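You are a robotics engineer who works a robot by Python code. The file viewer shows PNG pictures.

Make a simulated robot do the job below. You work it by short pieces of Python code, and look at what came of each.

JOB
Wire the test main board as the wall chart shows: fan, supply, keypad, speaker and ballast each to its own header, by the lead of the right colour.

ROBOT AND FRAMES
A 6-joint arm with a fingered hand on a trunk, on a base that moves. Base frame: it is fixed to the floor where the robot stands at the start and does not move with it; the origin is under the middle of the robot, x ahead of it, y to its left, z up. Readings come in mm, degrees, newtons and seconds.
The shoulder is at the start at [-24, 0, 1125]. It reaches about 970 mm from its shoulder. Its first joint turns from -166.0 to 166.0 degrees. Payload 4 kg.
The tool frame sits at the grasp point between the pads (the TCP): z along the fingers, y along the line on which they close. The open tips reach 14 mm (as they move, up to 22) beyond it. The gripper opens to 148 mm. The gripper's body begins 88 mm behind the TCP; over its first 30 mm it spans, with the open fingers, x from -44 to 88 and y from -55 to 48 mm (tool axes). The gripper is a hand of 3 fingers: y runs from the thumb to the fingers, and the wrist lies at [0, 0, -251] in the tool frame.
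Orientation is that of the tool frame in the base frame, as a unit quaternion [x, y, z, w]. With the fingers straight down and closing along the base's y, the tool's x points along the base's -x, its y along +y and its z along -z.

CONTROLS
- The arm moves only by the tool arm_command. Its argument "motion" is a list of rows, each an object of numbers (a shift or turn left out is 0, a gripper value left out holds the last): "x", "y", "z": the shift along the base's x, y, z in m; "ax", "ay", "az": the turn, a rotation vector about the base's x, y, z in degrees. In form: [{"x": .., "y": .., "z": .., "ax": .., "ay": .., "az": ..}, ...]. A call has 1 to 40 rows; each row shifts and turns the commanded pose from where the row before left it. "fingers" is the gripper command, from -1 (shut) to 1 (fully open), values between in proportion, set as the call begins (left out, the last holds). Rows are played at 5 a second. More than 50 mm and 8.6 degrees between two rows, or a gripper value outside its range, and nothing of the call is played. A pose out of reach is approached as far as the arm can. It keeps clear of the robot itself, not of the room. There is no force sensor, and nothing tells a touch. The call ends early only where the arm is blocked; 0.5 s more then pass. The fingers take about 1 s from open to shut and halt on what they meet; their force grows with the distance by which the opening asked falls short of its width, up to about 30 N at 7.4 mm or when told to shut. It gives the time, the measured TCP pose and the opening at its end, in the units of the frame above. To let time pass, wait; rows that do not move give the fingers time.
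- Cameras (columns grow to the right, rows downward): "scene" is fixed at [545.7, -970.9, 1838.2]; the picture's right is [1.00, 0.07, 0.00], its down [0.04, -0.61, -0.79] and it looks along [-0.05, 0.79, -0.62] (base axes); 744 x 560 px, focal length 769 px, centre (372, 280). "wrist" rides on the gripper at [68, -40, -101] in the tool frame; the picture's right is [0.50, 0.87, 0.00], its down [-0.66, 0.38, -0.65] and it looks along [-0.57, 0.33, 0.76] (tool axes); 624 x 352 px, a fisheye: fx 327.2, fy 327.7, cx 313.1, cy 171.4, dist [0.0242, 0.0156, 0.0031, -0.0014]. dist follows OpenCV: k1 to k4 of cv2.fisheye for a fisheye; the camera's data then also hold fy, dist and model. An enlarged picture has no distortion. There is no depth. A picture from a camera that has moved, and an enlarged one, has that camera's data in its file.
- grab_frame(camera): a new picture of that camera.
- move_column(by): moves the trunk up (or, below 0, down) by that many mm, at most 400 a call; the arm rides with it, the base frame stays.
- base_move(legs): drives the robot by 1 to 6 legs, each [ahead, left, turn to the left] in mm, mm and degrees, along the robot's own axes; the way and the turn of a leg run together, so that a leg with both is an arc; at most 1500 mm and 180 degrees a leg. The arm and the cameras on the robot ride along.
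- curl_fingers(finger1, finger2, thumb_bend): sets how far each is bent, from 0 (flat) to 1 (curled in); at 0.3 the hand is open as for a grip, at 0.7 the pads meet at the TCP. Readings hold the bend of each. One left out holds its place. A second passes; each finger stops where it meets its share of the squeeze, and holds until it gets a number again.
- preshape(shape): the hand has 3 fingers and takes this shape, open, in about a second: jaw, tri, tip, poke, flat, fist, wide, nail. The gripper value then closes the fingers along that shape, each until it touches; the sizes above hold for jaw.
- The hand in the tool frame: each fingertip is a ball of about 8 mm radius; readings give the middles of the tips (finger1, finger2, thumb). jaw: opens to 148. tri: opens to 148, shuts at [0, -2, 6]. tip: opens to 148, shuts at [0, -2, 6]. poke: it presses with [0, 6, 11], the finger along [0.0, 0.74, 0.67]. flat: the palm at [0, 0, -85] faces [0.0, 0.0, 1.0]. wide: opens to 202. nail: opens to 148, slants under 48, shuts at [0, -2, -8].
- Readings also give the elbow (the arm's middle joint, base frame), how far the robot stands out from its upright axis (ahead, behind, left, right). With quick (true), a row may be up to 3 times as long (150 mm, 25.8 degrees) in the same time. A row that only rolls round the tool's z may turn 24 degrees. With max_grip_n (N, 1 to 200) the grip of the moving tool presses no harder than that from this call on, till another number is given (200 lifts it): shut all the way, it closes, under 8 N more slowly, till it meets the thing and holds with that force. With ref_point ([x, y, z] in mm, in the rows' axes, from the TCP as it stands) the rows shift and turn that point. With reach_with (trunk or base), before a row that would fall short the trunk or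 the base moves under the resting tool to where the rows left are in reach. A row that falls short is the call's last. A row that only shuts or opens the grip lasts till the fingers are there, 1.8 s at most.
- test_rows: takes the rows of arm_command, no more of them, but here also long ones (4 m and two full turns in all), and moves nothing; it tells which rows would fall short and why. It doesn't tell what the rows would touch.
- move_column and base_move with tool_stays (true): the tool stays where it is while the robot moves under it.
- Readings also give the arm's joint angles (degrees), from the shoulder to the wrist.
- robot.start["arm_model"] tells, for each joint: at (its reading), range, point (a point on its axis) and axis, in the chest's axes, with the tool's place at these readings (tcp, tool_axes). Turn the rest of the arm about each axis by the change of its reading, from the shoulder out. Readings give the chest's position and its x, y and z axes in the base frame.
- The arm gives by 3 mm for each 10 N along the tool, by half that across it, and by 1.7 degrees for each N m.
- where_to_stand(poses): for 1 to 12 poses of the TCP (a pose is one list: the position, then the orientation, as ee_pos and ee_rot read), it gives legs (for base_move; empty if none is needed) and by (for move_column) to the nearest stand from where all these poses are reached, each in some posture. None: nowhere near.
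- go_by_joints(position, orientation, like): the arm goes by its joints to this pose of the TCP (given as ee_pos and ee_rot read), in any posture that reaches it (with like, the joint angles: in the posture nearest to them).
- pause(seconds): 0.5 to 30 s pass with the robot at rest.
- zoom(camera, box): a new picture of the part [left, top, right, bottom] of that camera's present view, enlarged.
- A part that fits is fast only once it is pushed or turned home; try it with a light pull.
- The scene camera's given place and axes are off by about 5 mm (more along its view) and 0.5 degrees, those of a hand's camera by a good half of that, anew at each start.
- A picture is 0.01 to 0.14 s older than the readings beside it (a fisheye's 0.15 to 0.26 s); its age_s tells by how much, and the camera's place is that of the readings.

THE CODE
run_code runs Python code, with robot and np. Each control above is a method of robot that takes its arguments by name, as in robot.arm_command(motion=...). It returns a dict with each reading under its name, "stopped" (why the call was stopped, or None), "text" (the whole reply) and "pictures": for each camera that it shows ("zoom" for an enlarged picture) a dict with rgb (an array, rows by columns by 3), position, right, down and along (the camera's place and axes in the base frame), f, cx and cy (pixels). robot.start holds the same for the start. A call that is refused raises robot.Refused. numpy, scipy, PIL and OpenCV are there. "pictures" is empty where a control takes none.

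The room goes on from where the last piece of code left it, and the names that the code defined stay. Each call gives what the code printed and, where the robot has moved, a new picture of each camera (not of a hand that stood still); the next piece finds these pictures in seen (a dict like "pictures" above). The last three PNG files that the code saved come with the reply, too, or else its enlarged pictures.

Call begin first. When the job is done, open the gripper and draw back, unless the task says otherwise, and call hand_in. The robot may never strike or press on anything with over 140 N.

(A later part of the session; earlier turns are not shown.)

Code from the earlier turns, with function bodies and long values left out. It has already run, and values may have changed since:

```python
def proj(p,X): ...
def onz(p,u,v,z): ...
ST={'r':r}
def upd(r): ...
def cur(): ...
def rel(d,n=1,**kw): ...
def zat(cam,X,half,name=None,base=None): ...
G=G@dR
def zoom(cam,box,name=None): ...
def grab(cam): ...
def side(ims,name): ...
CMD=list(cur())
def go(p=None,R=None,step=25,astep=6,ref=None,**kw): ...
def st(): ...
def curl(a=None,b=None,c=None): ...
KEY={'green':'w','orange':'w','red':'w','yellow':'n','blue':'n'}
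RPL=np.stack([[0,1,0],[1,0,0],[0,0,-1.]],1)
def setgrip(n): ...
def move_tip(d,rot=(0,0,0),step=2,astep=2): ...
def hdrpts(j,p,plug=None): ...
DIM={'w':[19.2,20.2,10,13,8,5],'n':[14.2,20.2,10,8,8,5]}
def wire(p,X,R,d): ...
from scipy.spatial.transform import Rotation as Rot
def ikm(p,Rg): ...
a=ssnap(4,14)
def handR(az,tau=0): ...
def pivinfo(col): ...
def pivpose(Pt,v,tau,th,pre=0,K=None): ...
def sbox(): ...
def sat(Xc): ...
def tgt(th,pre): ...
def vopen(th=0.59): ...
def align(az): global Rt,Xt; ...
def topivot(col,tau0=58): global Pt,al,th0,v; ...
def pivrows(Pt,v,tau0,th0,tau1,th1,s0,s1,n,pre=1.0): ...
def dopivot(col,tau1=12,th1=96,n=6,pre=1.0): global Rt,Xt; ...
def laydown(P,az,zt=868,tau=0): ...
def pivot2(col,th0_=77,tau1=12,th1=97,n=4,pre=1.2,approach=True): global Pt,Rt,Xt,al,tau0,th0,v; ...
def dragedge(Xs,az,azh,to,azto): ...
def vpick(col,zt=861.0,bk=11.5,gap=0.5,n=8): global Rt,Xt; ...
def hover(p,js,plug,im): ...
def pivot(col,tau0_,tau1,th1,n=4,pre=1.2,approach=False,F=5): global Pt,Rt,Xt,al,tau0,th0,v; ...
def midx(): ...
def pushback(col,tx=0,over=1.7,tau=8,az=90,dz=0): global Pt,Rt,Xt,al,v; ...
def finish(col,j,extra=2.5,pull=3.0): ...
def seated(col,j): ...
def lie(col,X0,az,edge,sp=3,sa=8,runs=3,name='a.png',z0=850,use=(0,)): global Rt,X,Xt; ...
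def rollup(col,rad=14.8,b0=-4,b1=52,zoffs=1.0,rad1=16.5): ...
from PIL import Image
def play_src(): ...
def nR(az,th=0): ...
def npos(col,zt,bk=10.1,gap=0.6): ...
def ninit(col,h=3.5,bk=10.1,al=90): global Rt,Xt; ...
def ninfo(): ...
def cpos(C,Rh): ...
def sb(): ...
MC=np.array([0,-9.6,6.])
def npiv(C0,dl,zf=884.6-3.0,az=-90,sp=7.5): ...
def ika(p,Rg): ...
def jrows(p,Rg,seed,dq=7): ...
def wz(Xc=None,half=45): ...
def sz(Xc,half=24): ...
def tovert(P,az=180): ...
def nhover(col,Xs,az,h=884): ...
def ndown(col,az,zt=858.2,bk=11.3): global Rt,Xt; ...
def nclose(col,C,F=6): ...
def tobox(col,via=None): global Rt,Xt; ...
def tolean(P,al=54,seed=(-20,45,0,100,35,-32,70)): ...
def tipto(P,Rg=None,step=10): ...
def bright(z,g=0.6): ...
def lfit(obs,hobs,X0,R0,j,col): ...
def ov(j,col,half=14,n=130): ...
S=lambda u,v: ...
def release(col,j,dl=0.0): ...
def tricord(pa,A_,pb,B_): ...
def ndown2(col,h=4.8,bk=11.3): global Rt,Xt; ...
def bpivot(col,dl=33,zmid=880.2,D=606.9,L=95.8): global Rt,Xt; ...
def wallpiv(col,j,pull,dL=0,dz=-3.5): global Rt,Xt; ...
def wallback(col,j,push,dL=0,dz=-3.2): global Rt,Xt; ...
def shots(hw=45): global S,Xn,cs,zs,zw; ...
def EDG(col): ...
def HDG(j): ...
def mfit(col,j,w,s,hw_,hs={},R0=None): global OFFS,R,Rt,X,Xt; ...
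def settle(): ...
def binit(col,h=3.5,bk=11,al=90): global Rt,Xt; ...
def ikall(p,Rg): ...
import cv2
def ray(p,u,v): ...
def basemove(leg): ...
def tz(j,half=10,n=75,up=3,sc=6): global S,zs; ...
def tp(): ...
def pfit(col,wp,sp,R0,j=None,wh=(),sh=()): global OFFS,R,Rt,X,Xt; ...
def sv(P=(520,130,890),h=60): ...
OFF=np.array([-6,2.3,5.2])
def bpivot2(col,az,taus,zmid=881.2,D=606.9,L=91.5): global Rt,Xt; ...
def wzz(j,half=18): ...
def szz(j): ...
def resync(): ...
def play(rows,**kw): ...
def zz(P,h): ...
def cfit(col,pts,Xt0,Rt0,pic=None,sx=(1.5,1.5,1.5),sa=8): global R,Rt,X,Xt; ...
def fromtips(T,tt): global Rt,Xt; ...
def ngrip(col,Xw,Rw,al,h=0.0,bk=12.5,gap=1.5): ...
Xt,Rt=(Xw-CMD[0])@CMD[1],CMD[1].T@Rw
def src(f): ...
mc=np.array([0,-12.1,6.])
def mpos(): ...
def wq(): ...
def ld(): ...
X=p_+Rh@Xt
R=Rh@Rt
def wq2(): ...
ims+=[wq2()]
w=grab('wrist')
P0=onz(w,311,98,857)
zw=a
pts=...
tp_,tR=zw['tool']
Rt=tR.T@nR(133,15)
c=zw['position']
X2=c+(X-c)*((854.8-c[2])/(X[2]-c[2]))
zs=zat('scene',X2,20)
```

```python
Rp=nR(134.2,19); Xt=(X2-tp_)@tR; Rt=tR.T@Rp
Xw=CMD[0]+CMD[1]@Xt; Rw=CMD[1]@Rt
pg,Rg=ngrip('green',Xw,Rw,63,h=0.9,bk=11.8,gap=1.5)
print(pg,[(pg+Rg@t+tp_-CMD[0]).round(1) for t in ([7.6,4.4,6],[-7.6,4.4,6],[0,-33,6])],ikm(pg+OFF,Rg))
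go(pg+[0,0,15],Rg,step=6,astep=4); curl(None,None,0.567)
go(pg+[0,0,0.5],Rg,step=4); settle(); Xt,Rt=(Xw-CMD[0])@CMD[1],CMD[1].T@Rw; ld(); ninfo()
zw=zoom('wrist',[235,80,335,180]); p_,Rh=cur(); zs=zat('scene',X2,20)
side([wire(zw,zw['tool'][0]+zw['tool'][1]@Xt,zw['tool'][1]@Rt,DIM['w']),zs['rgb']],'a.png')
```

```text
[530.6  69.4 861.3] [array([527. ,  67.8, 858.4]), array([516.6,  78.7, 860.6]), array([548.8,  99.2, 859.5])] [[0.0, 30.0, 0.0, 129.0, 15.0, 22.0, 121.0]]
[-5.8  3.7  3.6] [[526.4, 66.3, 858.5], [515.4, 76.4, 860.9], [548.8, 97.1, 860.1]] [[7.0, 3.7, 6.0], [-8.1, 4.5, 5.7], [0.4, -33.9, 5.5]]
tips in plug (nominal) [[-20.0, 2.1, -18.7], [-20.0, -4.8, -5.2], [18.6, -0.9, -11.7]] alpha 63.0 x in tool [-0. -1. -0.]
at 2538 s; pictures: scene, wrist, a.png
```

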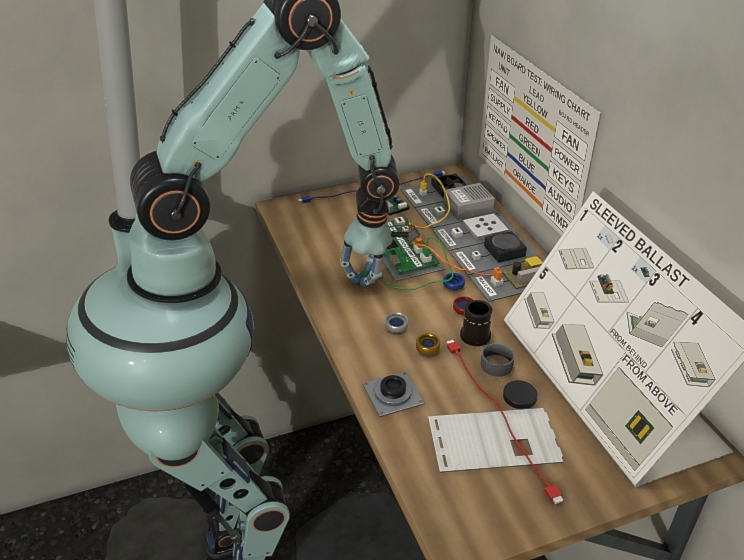

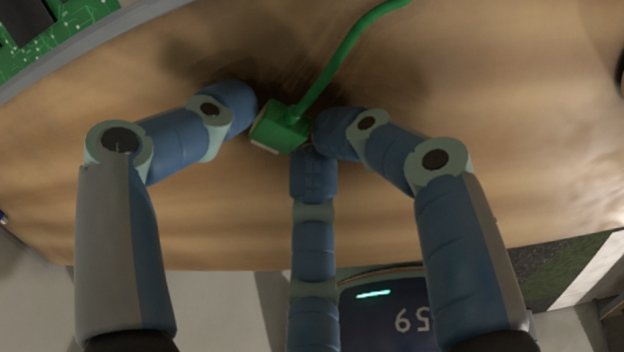

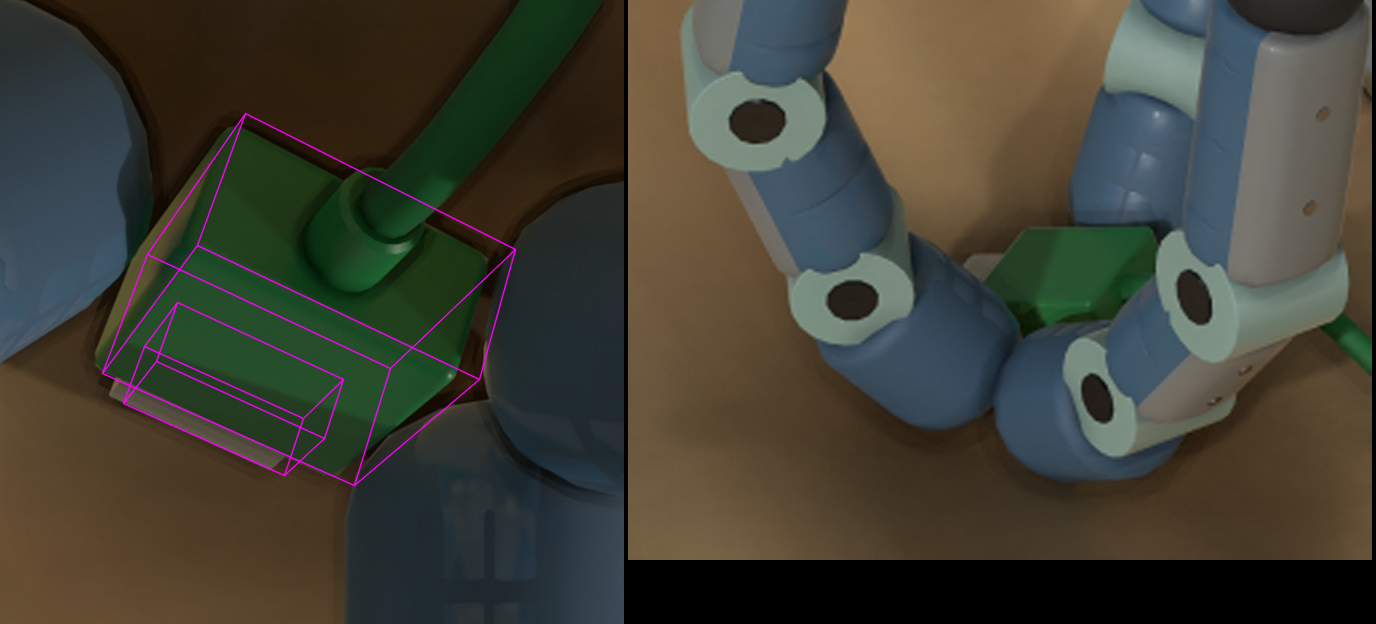

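```python
go(CMD[0]+CMD[1]@mc+[0,0,-0.7]-CMD[1][:,1]*1.8,handR(134.2,-6.5),ref=mc,step=3); settle(); ims=[wq()]; ld()
setgrip(6); curl(0.70,0.70,0.75); settle(); ims+=[wq()]; ld()
setgrip(11); curl(0.70,0.70,0.75); settle(); ims+=[wq()]; ld()
side(ims,'a.png')
```

```text
[-5.2  6.   4.6] [[528.4, 70.5, 859.5], [517.3, 79.7, 861.0], [549.2, 100.6, 859.7]] [[6.3, 3.1, 5.5], [-8.1, 4.5, 5.7], [-0.3, -32.8, 6.1]]
[-5.2  6.6  5.4] [[529.2, 69.1, 859.1], [517.3, 80.3, 861.7], [547.3, 100.4, 859.1]] [[8.4, 4.0, 6.4], [-8.1, 4.5, 5.7], [-0.7, -30.9, 7.9]]
[-3.   6.3  6.9] [[530.8, 70.1, 861.0], [519.5, 80.0, 863.2], [549.1, 99.0, 858.7]] [[7.1, 3.6, 6.2], [-8.1, 4.5, 5.7], [-0.1, -29.8, 9.8]]
at 2545 s; pictures: scene, wrist, a.png
```

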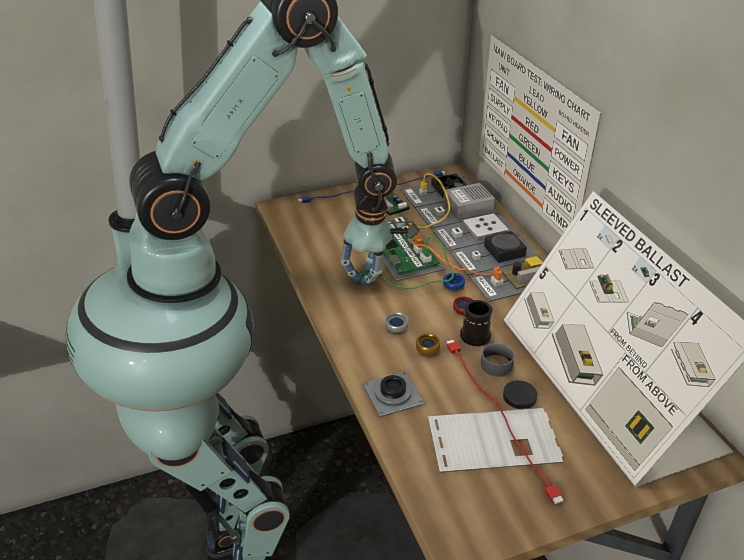

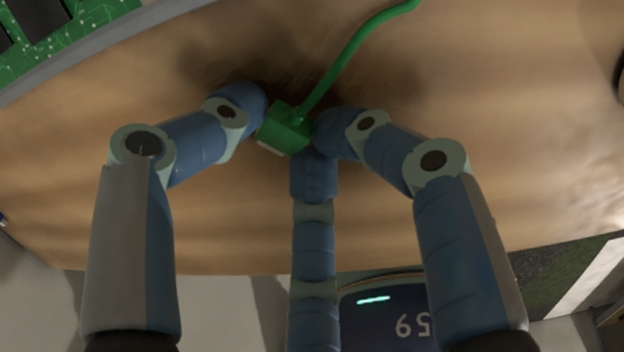

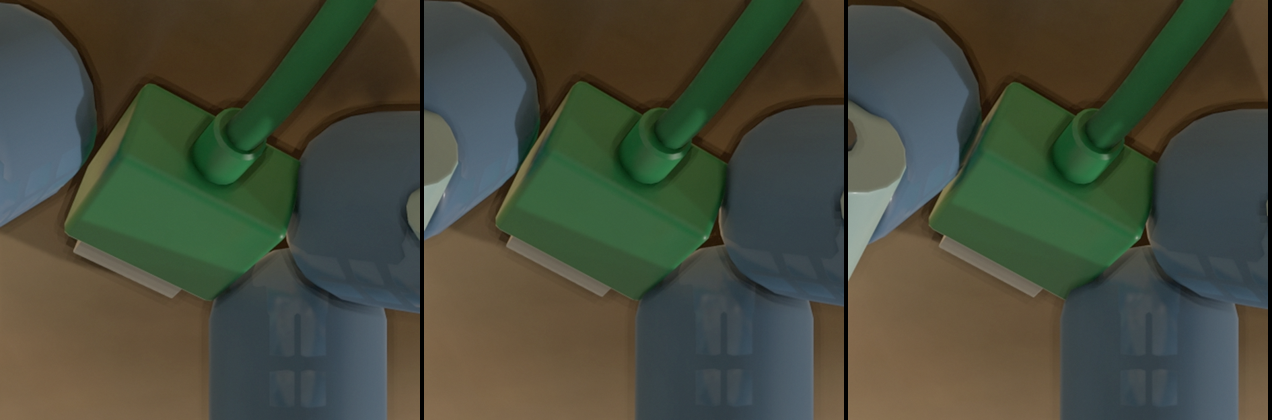

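```python
ims=[wq()]
rel([0,0,4],4); settle(); ims+=[wq()]; ld()
rel([0,0,8],3); settle(); ims+=[wq()]; ld()
side(ims,'b.png')
zw=zoom('wrist',[235,80,335,180]); Image.fromarray(bright(zw,0.7)).save('a.png')
```

```text
[-4.2  5.   4.7] [[528.2, 68.6, 862.4], [517.3, 79.7, 865.1], [545.8, 95.0, 858.9]] [[6.2, 4.7, 6.7], [-9.6, 4.5, 5.8], [0.4, -26.4, 11.1]]
[-5.1  4.7  4.4] [[530.2, 67.4, 870.4], [518.7, 77.0, 871.6], [544.7, 95.3, 864.9]] [[8.9, 3.3, 6.1], [-6.0, 4.6, 6.6], [0.1, -26.7, 12.7]]
at 2548 s; pictures: scene, wrist, b.png, a.png
```

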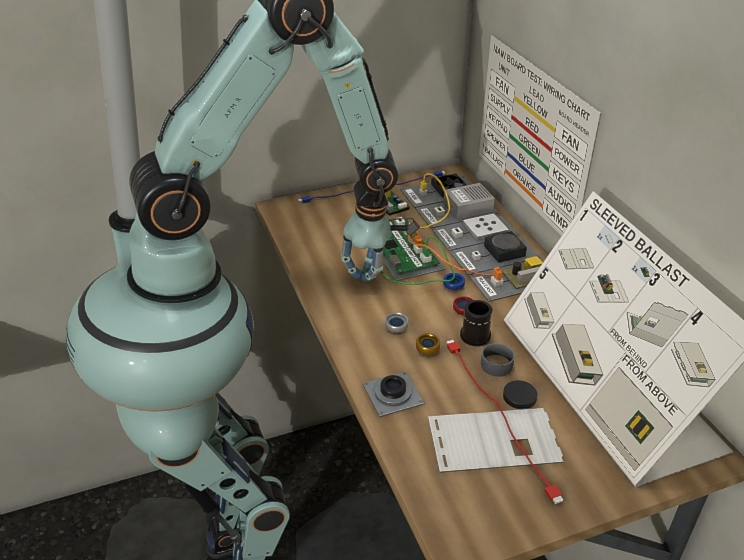

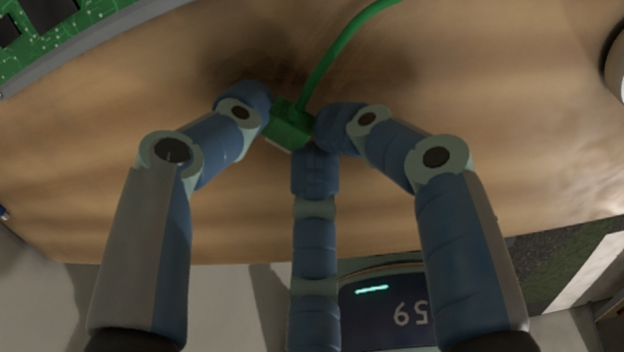

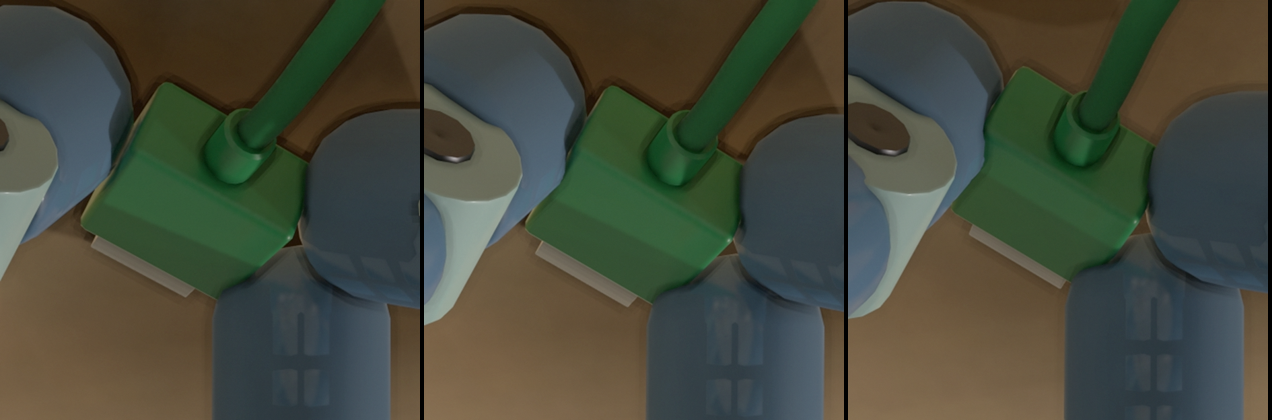

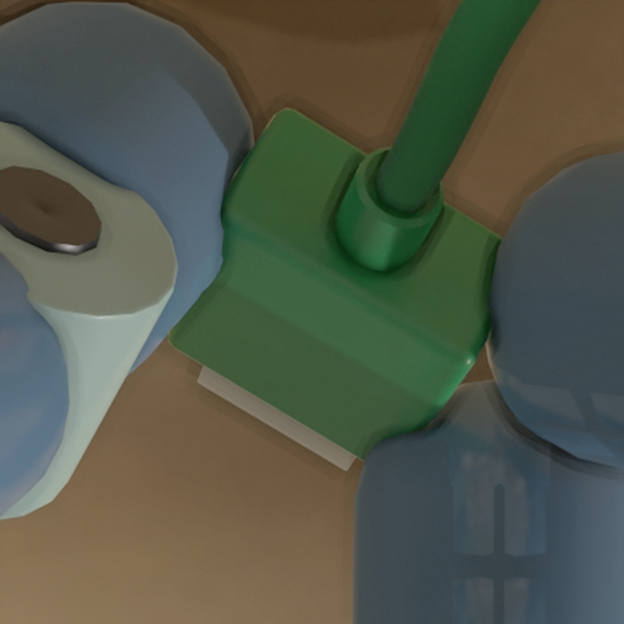

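```python
def wfit(col,pts,s=4.2,R0=None):
    global Xt,Rt,X,R
    cfit(col,pts,Xt.copy(),Rt.copy() if R0 is None else R0,sx=(6,6,6),sa=15)
    im=wire(zw,X,R,DIM[KEY[col]])
    c=zw['position']; X=X+(c-X)/np.linalg.norm(c-X)*s; Xt=(X-zw['tool'][0])@zw['tool'][1]
    print('corrected: tips',((np.array(ST['r']['fingertips'])-Xt)@Rt).round(1).tolist(),'Xt',Xt,'x in tool',Rt[:,0].round(3).tolist(),'X',X); ninfo()
    zs_=zat('scene',X,20); side([im,wire(zs_,X,R,DIM[KEY[col]])],'a.png')
pts=[((9.6,-5,-20.2),(217,222)),((-9.6,-5,-20.2),(478,369)),((9.6,5,-20.2),(281,103)),((-9.6,5,-20.2),(520,245)),((9.6,-5,0),(166,343)),((6.5,-2.5,8),(196,383)),((-6.5,-2.5,8),(348,471))]
wfit('green',pts)
```

```text
res [-1.  -0.9 -1.1 -1.1 -0.2  0.7  3.1  1.1 -0.6  1.5  0.7  0.6 -0.9 -1.8] [ -2.5   5.    8.2 -11.7   2.7  -3.1]
tips [[-17.3, 0.2, -23.7], [-17.8, -6.6, -10.4], [13.8, -3.2, -17.2]]
tips in plug (nominal) [[-18.6, -0.3, -22.4], [-17.9, -7.9, -9.3], [12.5, -8.5, -20.1]] alpha 60.9 x in tool [-0.1 -1.   0.2]
corrected: tips [[-17.3, 2.1, -20.0], [-17.8, -4.7, -6.7], [13.8, -1.2, -13.5]] Xt [-10.3 -11.1  17.4] x in tool [-0.049, -0.978, 0.204] X [525.8  92.4 861.1]
tips in plug (nominal) [[-18.7, 1.6, -18.7], [-17.9, -6.0, -5.5], [12.5, -6.6, -16.4]] alpha 60.9 x in tool [-0.1 -1.   0.2]
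at 2548 s; pictures: a.png
```

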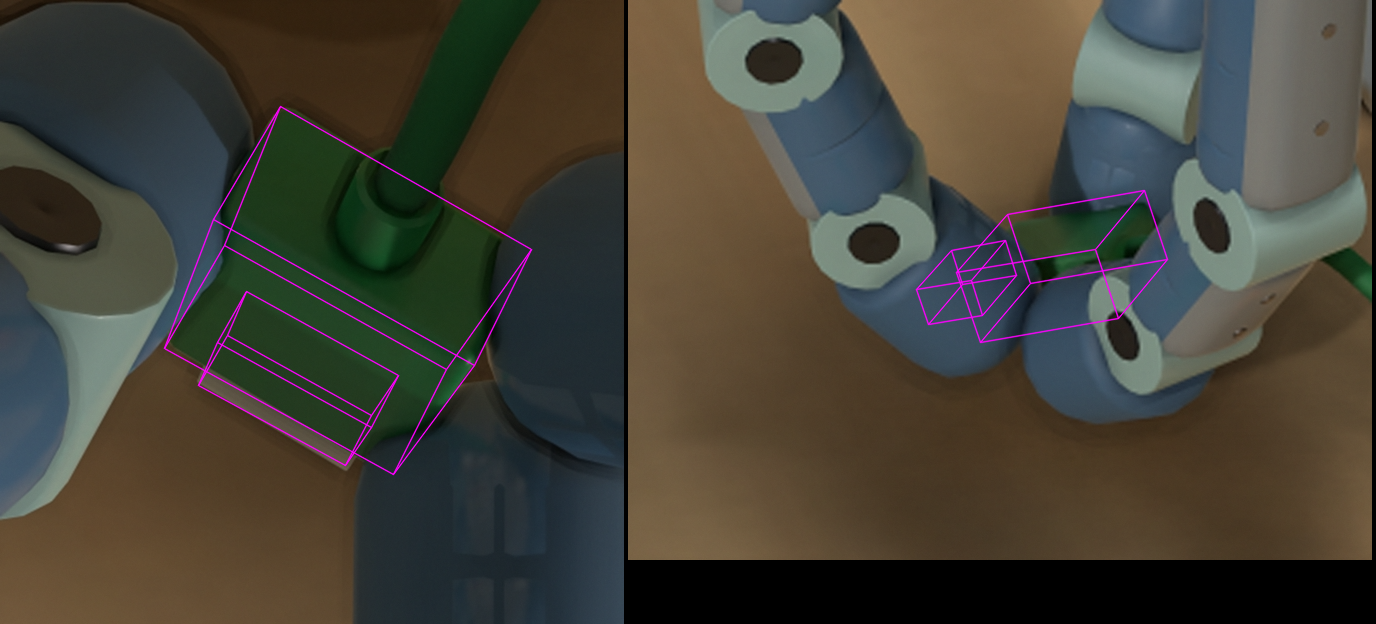

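```python
ims=[wq()]
setgrip(15); settle(); ld(); ims+=[wq()]
curl(0.70,0.70,0.75); settle(); ld(); ims+=[wq()]
side(ims,'b.png'); print(ST['r']['bend'])
```

```text
[-5.2  4.8  4.4] [[530.0, 66.0, 870.8], [519.2, 75.2, 873.0], [543.4, 94.7, 863.0]] [[9.8, 4.4, 5.6], [-4.5, 5.5, 5.0], [-0.1, -25.4, 14.7]]
[-5.1  4.7  4.4] [[528.1, 66.4, 869.8], [518.2, 75.6, 872.4], [542.6, 93.6, 863.7]] [[8.2, 5.5, 6.8], [-5.5, 6.0, 5.8], [0.0, -24.0, 13.9]]
[0.69, 0.7, 0.7]
at 2551 s; pictures: scene, wrist, b.png
```

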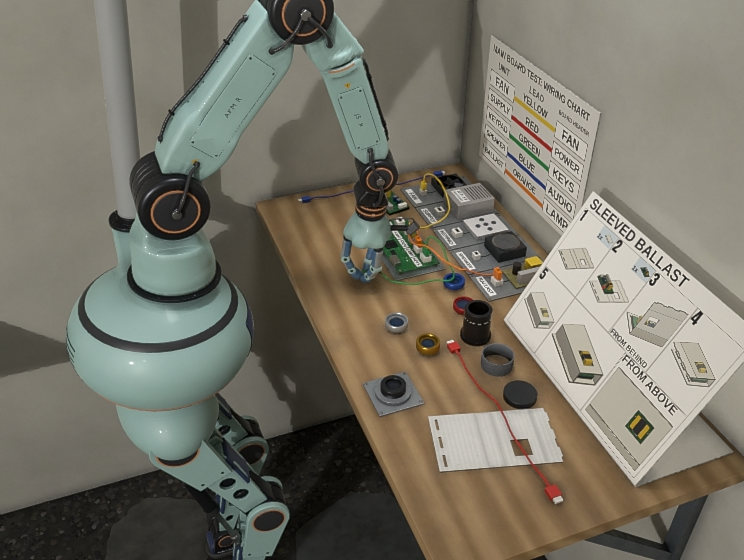

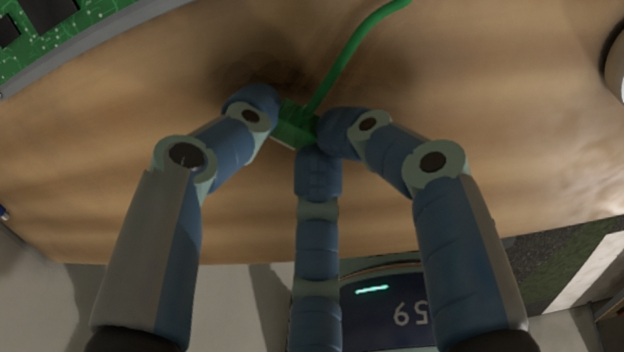

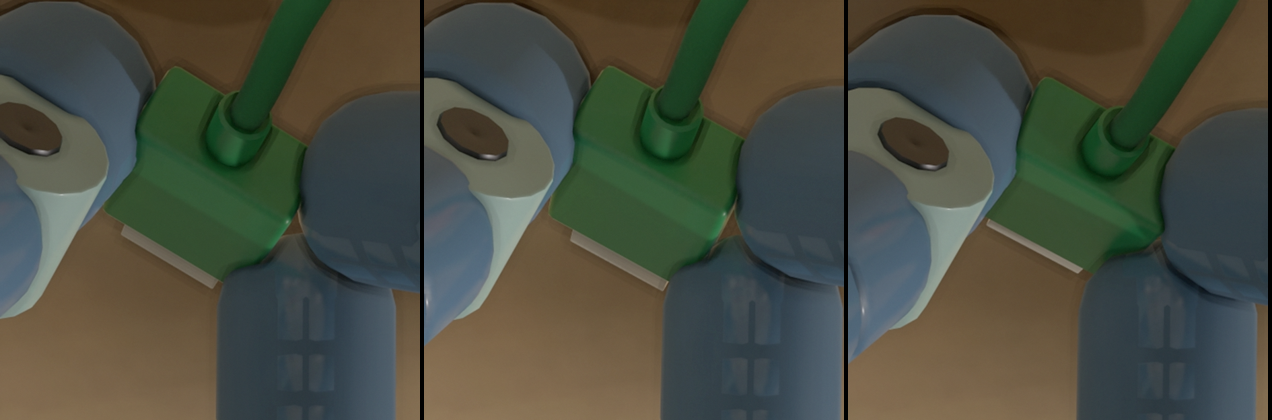

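```python
ims=[wq()]
upd(robot.pause(seconds=4)); ld(); ims+=[wq()]
zw=zoom('wrist',[245,80,345,180]); Image.fromarray(bright(zw,0.7)).save('a.png')
zs=zat('scene',X,18)
side(ims+[bright(zs,0.8)],'b.png')
```

```text
[-5.2  4.8  4.4] [[528.0, 66.4, 869.8], [518.1, 75.6, 872.4], [542.5, 93.6, 863.7]] [[8.2, 5.5, 6.8], [-5.5, 6.0, 5.8], [0.0, -24.0, 13.9]]
at 2555 s; pictures: scene, wrist, a.png, b.png
```

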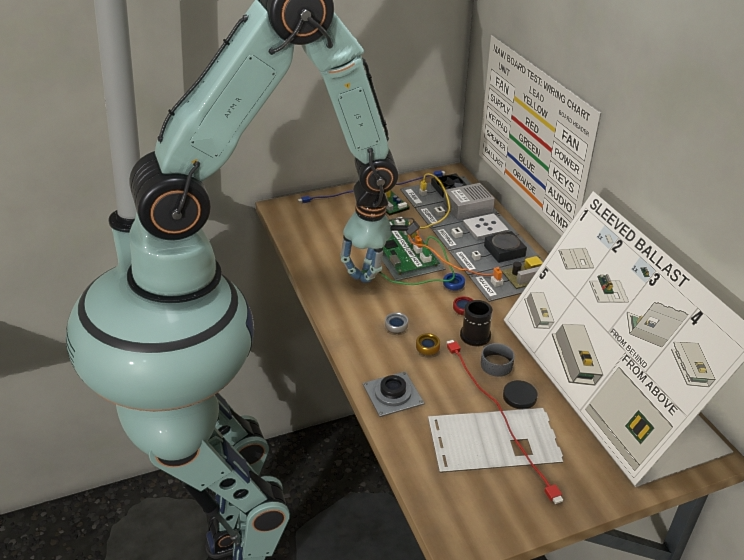

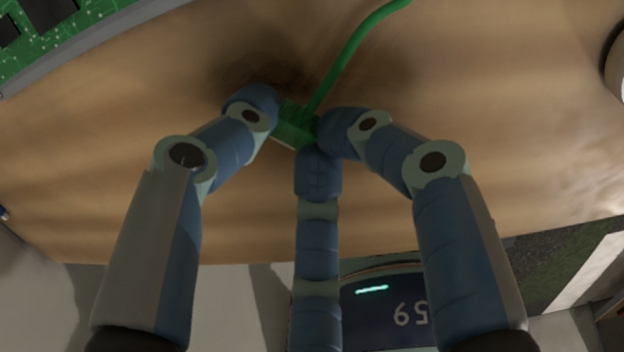

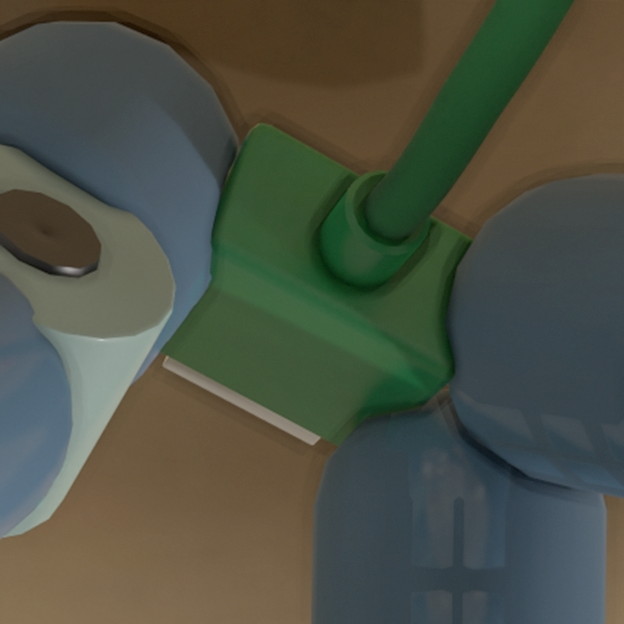

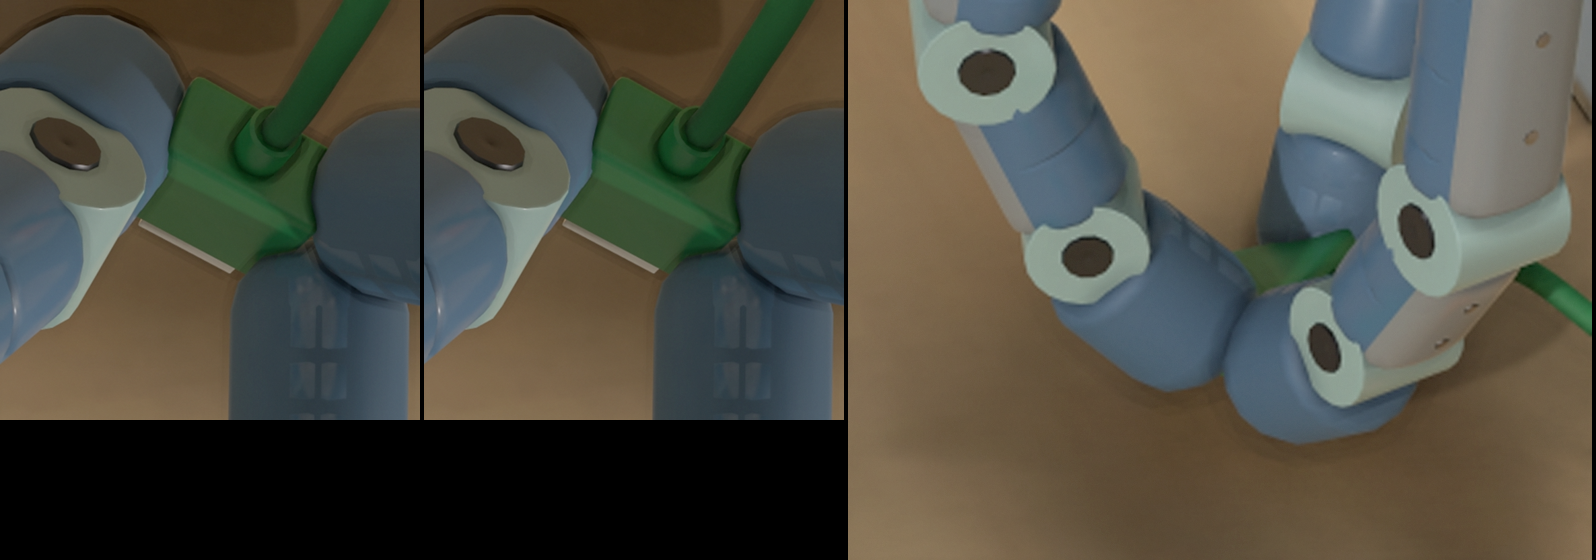

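```python
pts=[((9.6,-5,-20.2),(208,256)),((-9.6,-5,-20.2),(462,396)),((9.6,5,-20.2),(254,119)),((-9.6,5,-20.2),(500,254)),((9.6,-5,0),(152,346)),((6.5,-2.5,8),(163,365)),((-6.5,-2.5,8),(313,445))]
wfit('green',pts)
```

```text
res [-1.7 -0.7 -0.4 -2.9  1.3  2.2  2.8  1.7 -3.8  0.2  1.3  0.9  0.4 -1.5] [-1.7  3.3  6.   6.4  5.3  0.2]
tips [[-15.5, -1.0, -24.9], [-15.6, -9.7, -14.2], [14.8, -1.8, -16.6]]
tips in plug (nominal) [[-14.7, -2.1, -24.9], [-14.3, -10.8, -12.5], [14.1, -7.8, -20.8]] alpha 55.0 x in tool [-0.  -1.   0.1]
corrected: tips [[-16.0, 0.6, -21.0], [-16.1, -8.1, -10.4], [14.3, -0.2, -12.7]] Xt [-9.8 -8.7 19.9] x in tool [-0.031, -0.995, 0.098] X [524.1  90.6 858.5]
tips in plug (nominal) [[-15.2, -0.5, -21.1], [-14.7, -9.2, -8.7], [13.6, -6.2, -16.9]] alpha 55.0 x in tool [-0.  -1.   0.1]
at 2555 s; pictures: a.png
```

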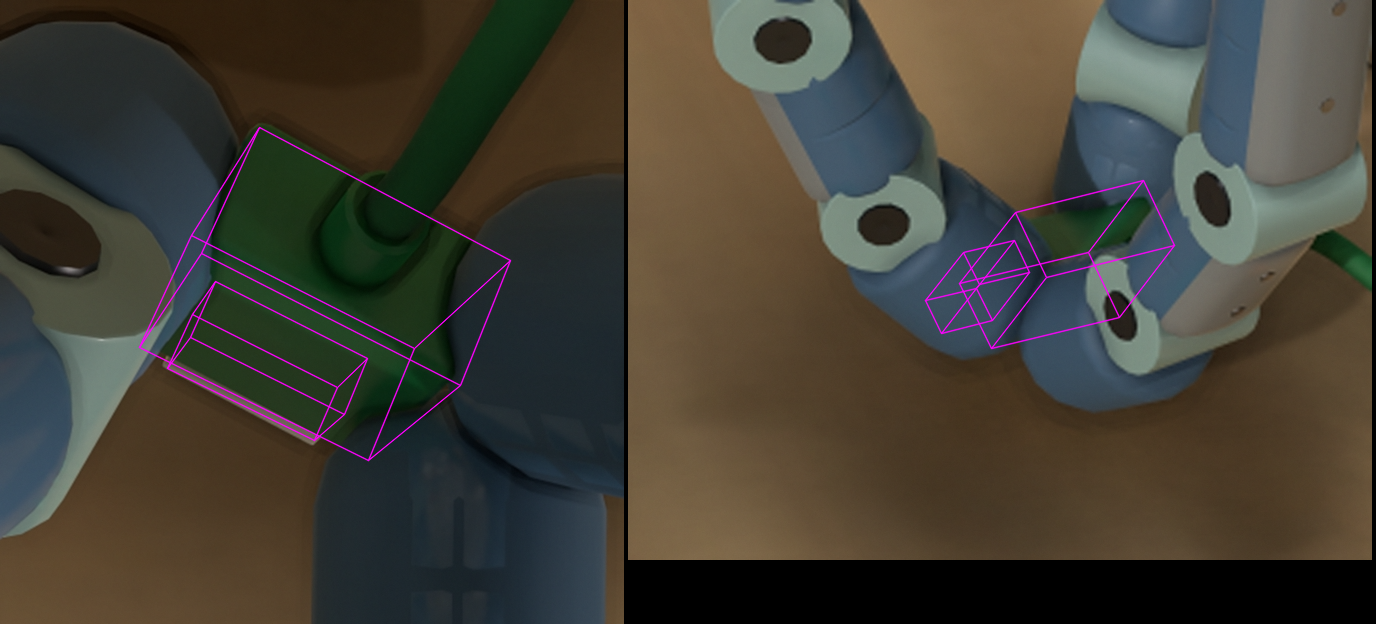

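```python
ims=[sv((660,50,880),70)]
rel([0,0,30],3); go([600,80,955],handR(150,-5),ref=MC,step=15,astep=5); settle(); ims+=[sv((660,50,890),70)]
go([660,80,985],handR(180,0),ref=MC,step=15,astep=6); settle(); ims+=[sv((680,60,900),70)]; st()
side(ims,'a.png'); Image.fromarray(wq()).save('b.png')
```

```text
t 2560.6 p [655.1  74.4 994.1] -cmd [-4.9  4.   3.1] [-0.1  0.   0.8] q [-3.4, 23.2, 0.0, 106.1, -0.6, 45.2, 92.8] tips [[7.2, 6.3, 7.2], [-5.5, 6.0, 5.8], [0.0, -24.0, 13.9]] [0.69, 0.7, 0.7]
at 2561 s; pictures: scene, wrist, a.png, b.png
```

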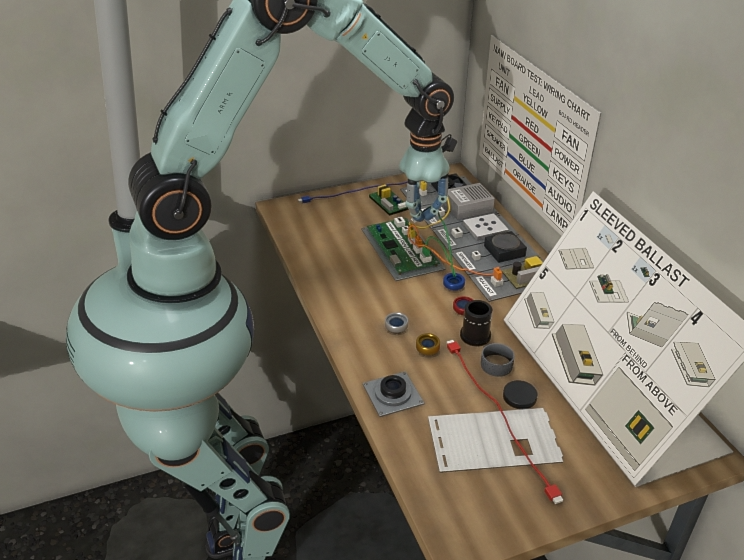

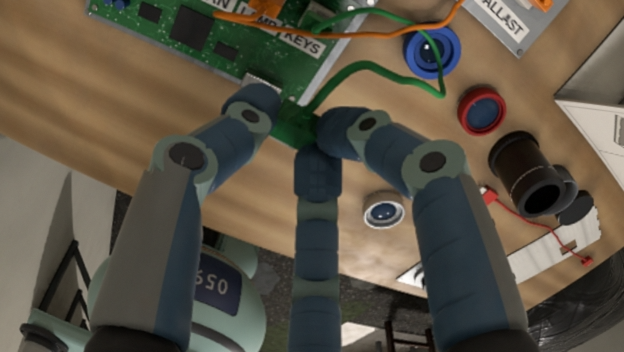

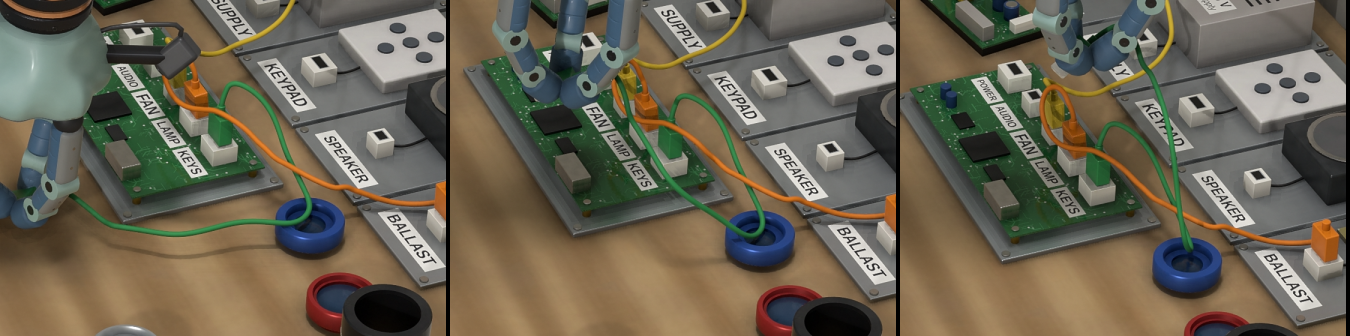

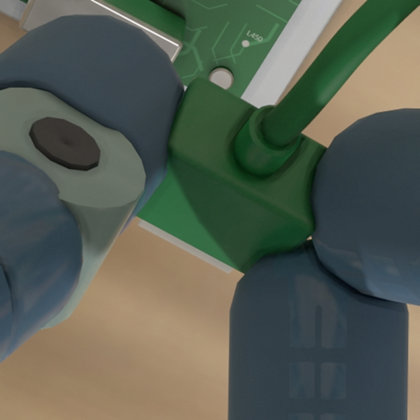

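```python
go([685,80,990],handR(180,0),ref=MC,step=15)
tolean([755,105,968],54,seed=(-12,35,0,110,15,-35,84)); st()
Rg=RPL@Rt.T; print(RPL.round(2),Rg.round(3),np.degrees(Rot.from_matrix(Rg@handR(180,54).T).as_rotvec()))
tipto(G[7]+[3,-12,45],Rg); settle(); st()
side([sv((740,90,900),60),wq()],'a.png')
```

```text
[-3. 27.  0. 99. -0. 48. 92.] [ -7.  29.   0. 129.   9. -37.  86.] 16 path [[693.0, 75.0, 986.0], [716.0, 88.0, 964.0], [733.0, 96.0, 951.0], [746.0, 101.0, 949.0], [752.0, 100.0, 956.0], [750.0, 95.0, 972.0]]
None
t 2565.1 p [745.  100.3 975.5] -cmd [-5.2  4.9  4. ] [-0.5  0.4  0.4] q [-7.8, 27.9, 0.0, 129.4, 10.5, -37.0, 84.7] tips [[7.2, 6.3, 7.2], [-5.7, 5.4, 6.6], [0.0, -24.0, 13.9]] [0.69, 0.7, 0.7]
[[ 0.  1.  0.]
 [ 1.  0.  0.]
 [ 0.  0. -1.]] [[ 0.6  0.1  0.8]
 [-0.  -1.   0.1]
 [ 0.8 -0.1 -0.6]] [ 4.7 -0.8  3.5]
t 2567.4 p [777.5 135.5 938.7] -cmd [-4.3  5.6  4.4] [-0.6  0.4  0.8] q [-8.5, 36.3, 0.0, 122.6, 1.8, -39.3, 93.4] tips [[7.2, 6.3, 7.2], [-5.7, 5.4, 6.6], [0.0, -24.0, 13.9]] [0.69, 0.7, 0.7]
at 2567 s; pictures: scene, wrist, a.png
```

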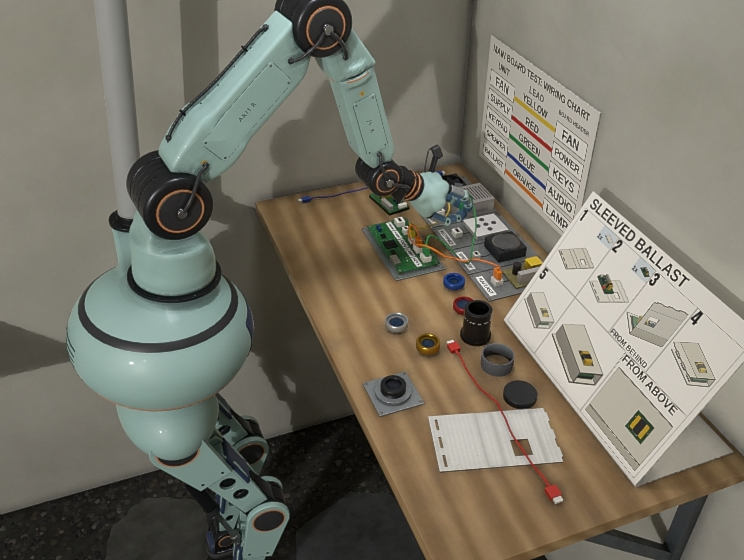

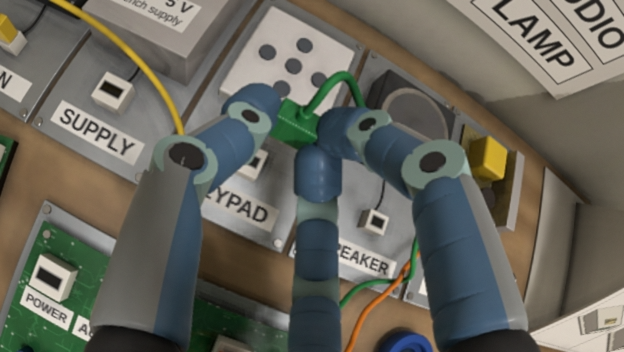

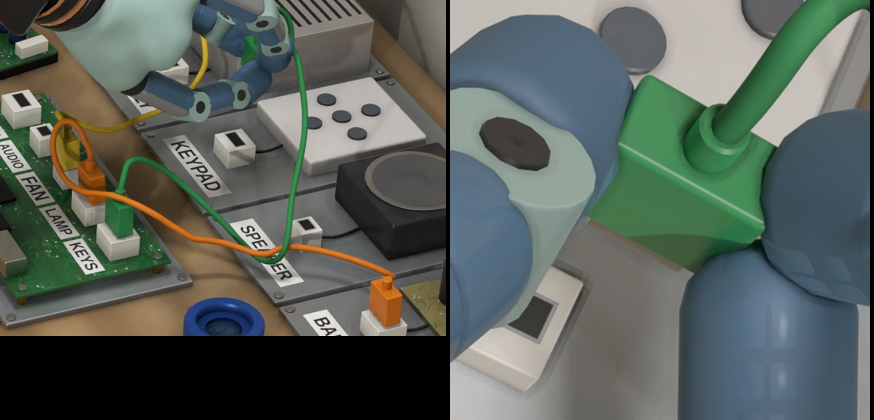

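```python
tipto(G[7]+[1,-3,22],Rg); tipto(G[7]+[0,-2,10],Rg,step=5); settle(); st()
p_,Rh=cur(); Xn=p_+Rh@Xt; print(Xn-G[7])
zw=zat('wrist',Xn+[0,0,-2],42); Image.fromarray(bright(zw,0.8)).save('a.png')
im,P=tz(7,half=12,n=130,up=14,sc=3); Image.fromarray(im).save('b.png')
Image.fromarray(sv((690,120,900),45)).save('c.png')
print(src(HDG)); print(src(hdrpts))
```

```text
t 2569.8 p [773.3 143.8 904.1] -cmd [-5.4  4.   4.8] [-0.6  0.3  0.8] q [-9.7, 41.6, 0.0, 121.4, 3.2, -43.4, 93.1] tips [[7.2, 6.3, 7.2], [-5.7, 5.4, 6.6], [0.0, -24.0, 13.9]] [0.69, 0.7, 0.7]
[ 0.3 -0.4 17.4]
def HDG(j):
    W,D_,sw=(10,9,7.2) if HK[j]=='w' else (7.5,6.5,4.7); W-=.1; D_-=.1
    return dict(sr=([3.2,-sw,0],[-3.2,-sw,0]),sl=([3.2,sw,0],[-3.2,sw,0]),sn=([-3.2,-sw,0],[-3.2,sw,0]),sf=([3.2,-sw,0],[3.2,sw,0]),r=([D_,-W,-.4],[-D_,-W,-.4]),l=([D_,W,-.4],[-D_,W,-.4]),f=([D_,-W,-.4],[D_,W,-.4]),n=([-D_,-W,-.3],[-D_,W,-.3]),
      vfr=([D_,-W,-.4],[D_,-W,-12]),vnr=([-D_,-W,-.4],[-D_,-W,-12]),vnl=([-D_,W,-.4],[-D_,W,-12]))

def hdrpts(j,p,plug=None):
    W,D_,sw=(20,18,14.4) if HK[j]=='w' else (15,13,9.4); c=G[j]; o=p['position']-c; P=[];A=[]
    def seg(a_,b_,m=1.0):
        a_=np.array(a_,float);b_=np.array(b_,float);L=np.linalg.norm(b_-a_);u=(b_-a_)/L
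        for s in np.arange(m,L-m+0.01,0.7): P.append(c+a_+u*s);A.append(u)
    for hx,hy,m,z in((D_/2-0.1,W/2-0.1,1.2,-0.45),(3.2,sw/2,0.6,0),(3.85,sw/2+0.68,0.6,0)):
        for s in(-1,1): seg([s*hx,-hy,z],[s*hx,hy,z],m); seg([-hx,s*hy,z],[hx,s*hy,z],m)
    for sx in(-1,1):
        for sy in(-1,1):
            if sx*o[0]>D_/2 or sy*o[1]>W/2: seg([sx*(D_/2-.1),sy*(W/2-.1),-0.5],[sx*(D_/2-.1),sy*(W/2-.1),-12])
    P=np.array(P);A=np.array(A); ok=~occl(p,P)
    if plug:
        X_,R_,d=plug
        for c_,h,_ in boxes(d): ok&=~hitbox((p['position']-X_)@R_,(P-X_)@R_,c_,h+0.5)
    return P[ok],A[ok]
at 2570 s; pictures: scene, wrist, a.png, b.png, c.png
```

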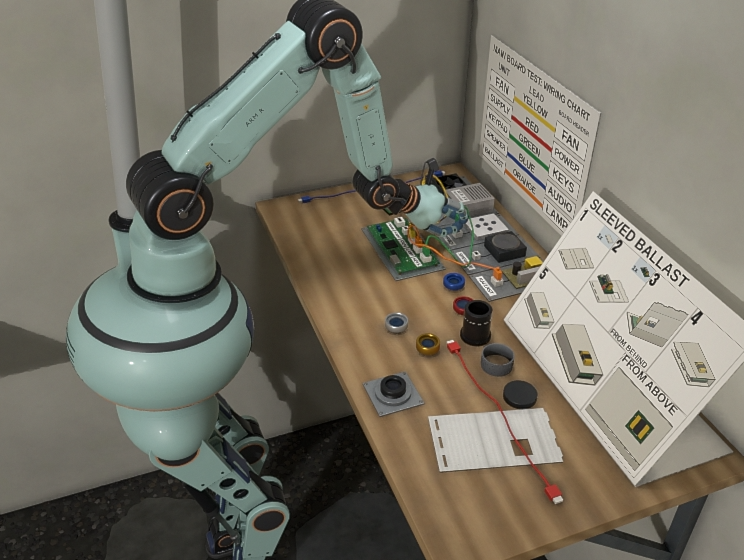

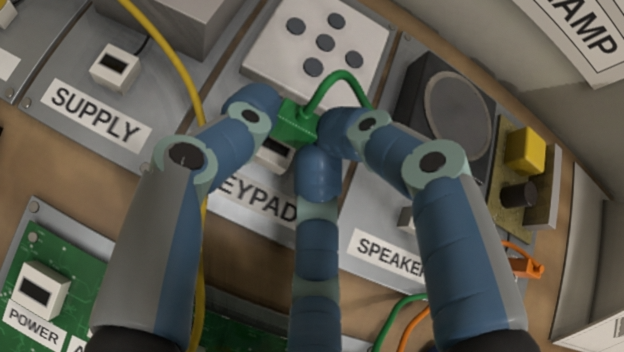

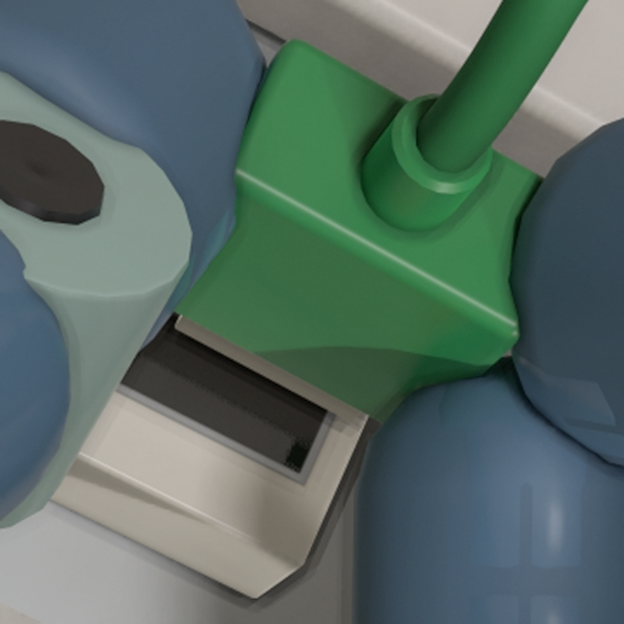

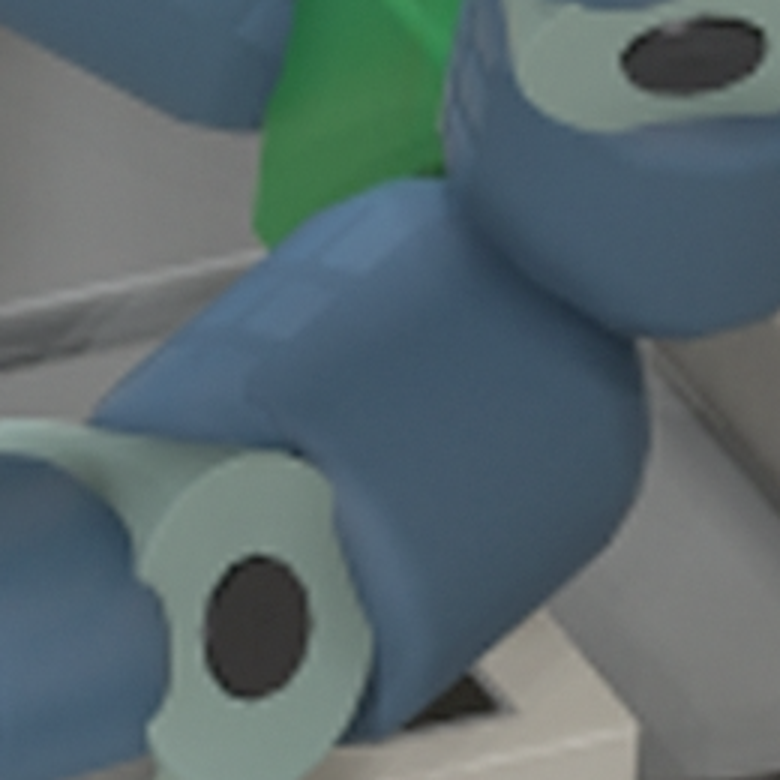

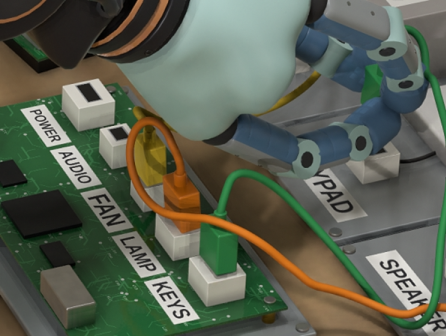

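```python
wp=[((9.6,-5,-20.2),(232,170)),((-9.6,-5,-20.2),(524,336)),((9.6,5,-20.2),(288,35)),((6.5,-2.5,8),(174,328)),((-6.5,-2.5,8),(352,424))]
sp=[((9.6,-5,0),(250,232))]
wh=[(np.array([-3.85,-7.88,0]),(304,482)),(np.array([-9,-10,0]),(291,566))]
sh=[(np.array([9,-10,0]),(638,727)),(np.array([3.85,-7.88,0]),(518,712))]
Xt_old,Rt_old=Xt.copy(),Rt.copy()
pfit('green',wp,sp,Rh@Rt,7,wh,sh); print(Xt-Xt_old); ninfo()
im=wire(zw,zw['tool'][0]+zw['tool'][1]@Xt,R,DIM['w'])
rim=lambda j,hw=7.88:G[j]+np.array([[-3.85,-hw,0],[3.85,-hw,0],[3.85,hw,0],[-3.85,hw,0]])
cv2.polylines(im,[proj(zw,rim(7)).round().astype(np.int32)],True,(255,255,0),1)
im2=wire(zs,X,R,DIM['w']); cv2.polylines(im2,[proj(zs,rim(7)).round().astype(np.int32)],True,(255,255,0),1)
side([im,im2],'a.png')
```

```text
res [-2.2  0.5  1.5  0.8  1.2 -1.8  0.2  0.6 -0.6 -0.6 -0.3  0.7 -2.   1.3  2.1 -1.   0.1 -1.6  0.2  0.8] cam [ 0.2 -1.3  2.5  0.   0.1  0.1]
X [784.  154.  886.1] tips [[-16.9, -0.6, -21.3], [-15.8, -8.2, -10.9], [14.1, -1.7, -14.0]] alpha 57.2
err (array([ 0.9, -1.2, 10.3]), array([-0.6,  2.5, -0.7]))
[-0.8 -0.   1.3]
tips in plug (nominal) [[-15.4, -1.5, -22.4], [-15.2, -9.8, -9.7], [13.2, -7.9, -18.0]] alpha 57.2 x in tool [-0.  -1.   0.1]
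at 2570 s; pictures: a.png
```

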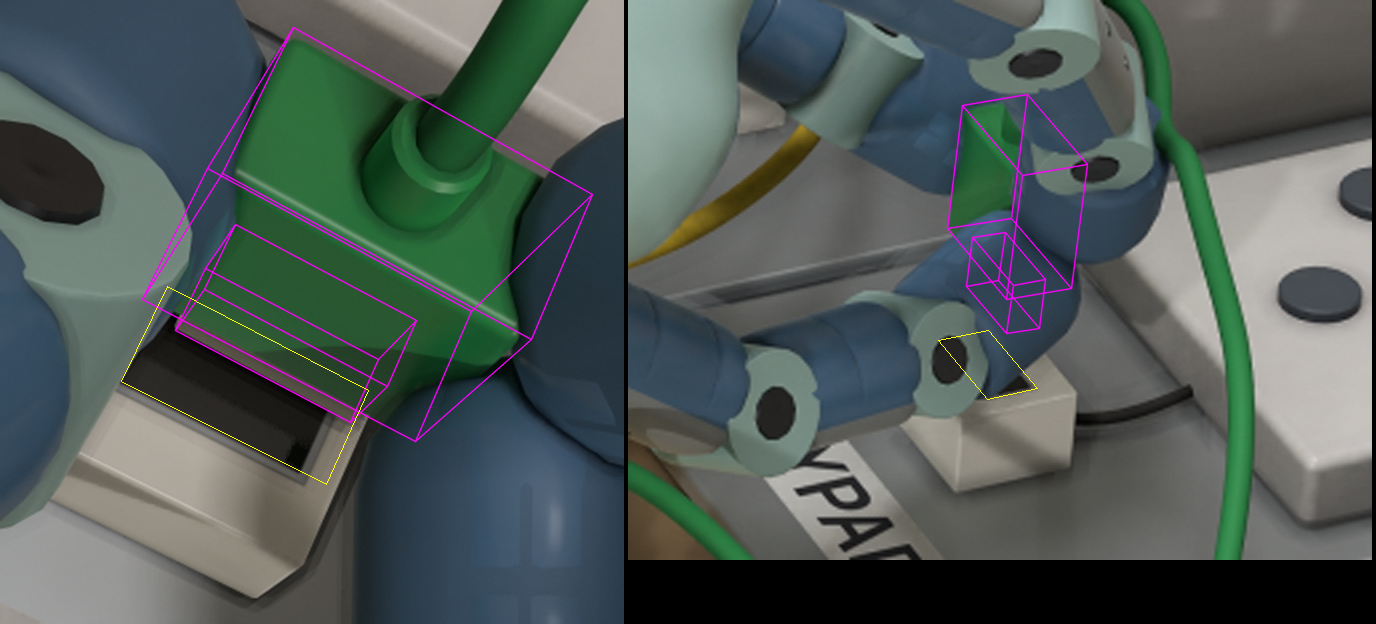

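```python
def wk(j,half=24):
    global zw
    zw=zat('wrist',G[j]+[-1,0,2],half); return np.array(Image.fromarray(bright(zw,0.8)).resize((560,560)))
move_tip([-0.9,1.2,-7.3]); settle(); ld(); ims=[wk(7)]
side(ims+[szz(7)],'a.png'); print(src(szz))
```

```text
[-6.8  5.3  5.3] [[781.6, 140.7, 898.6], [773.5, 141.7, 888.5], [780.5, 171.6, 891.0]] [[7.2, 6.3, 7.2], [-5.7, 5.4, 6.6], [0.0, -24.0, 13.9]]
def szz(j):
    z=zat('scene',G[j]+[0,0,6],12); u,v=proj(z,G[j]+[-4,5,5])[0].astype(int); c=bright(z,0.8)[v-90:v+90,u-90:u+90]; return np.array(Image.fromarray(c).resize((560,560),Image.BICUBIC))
at 2571 s; pictures: scene, wrist, a.png
```

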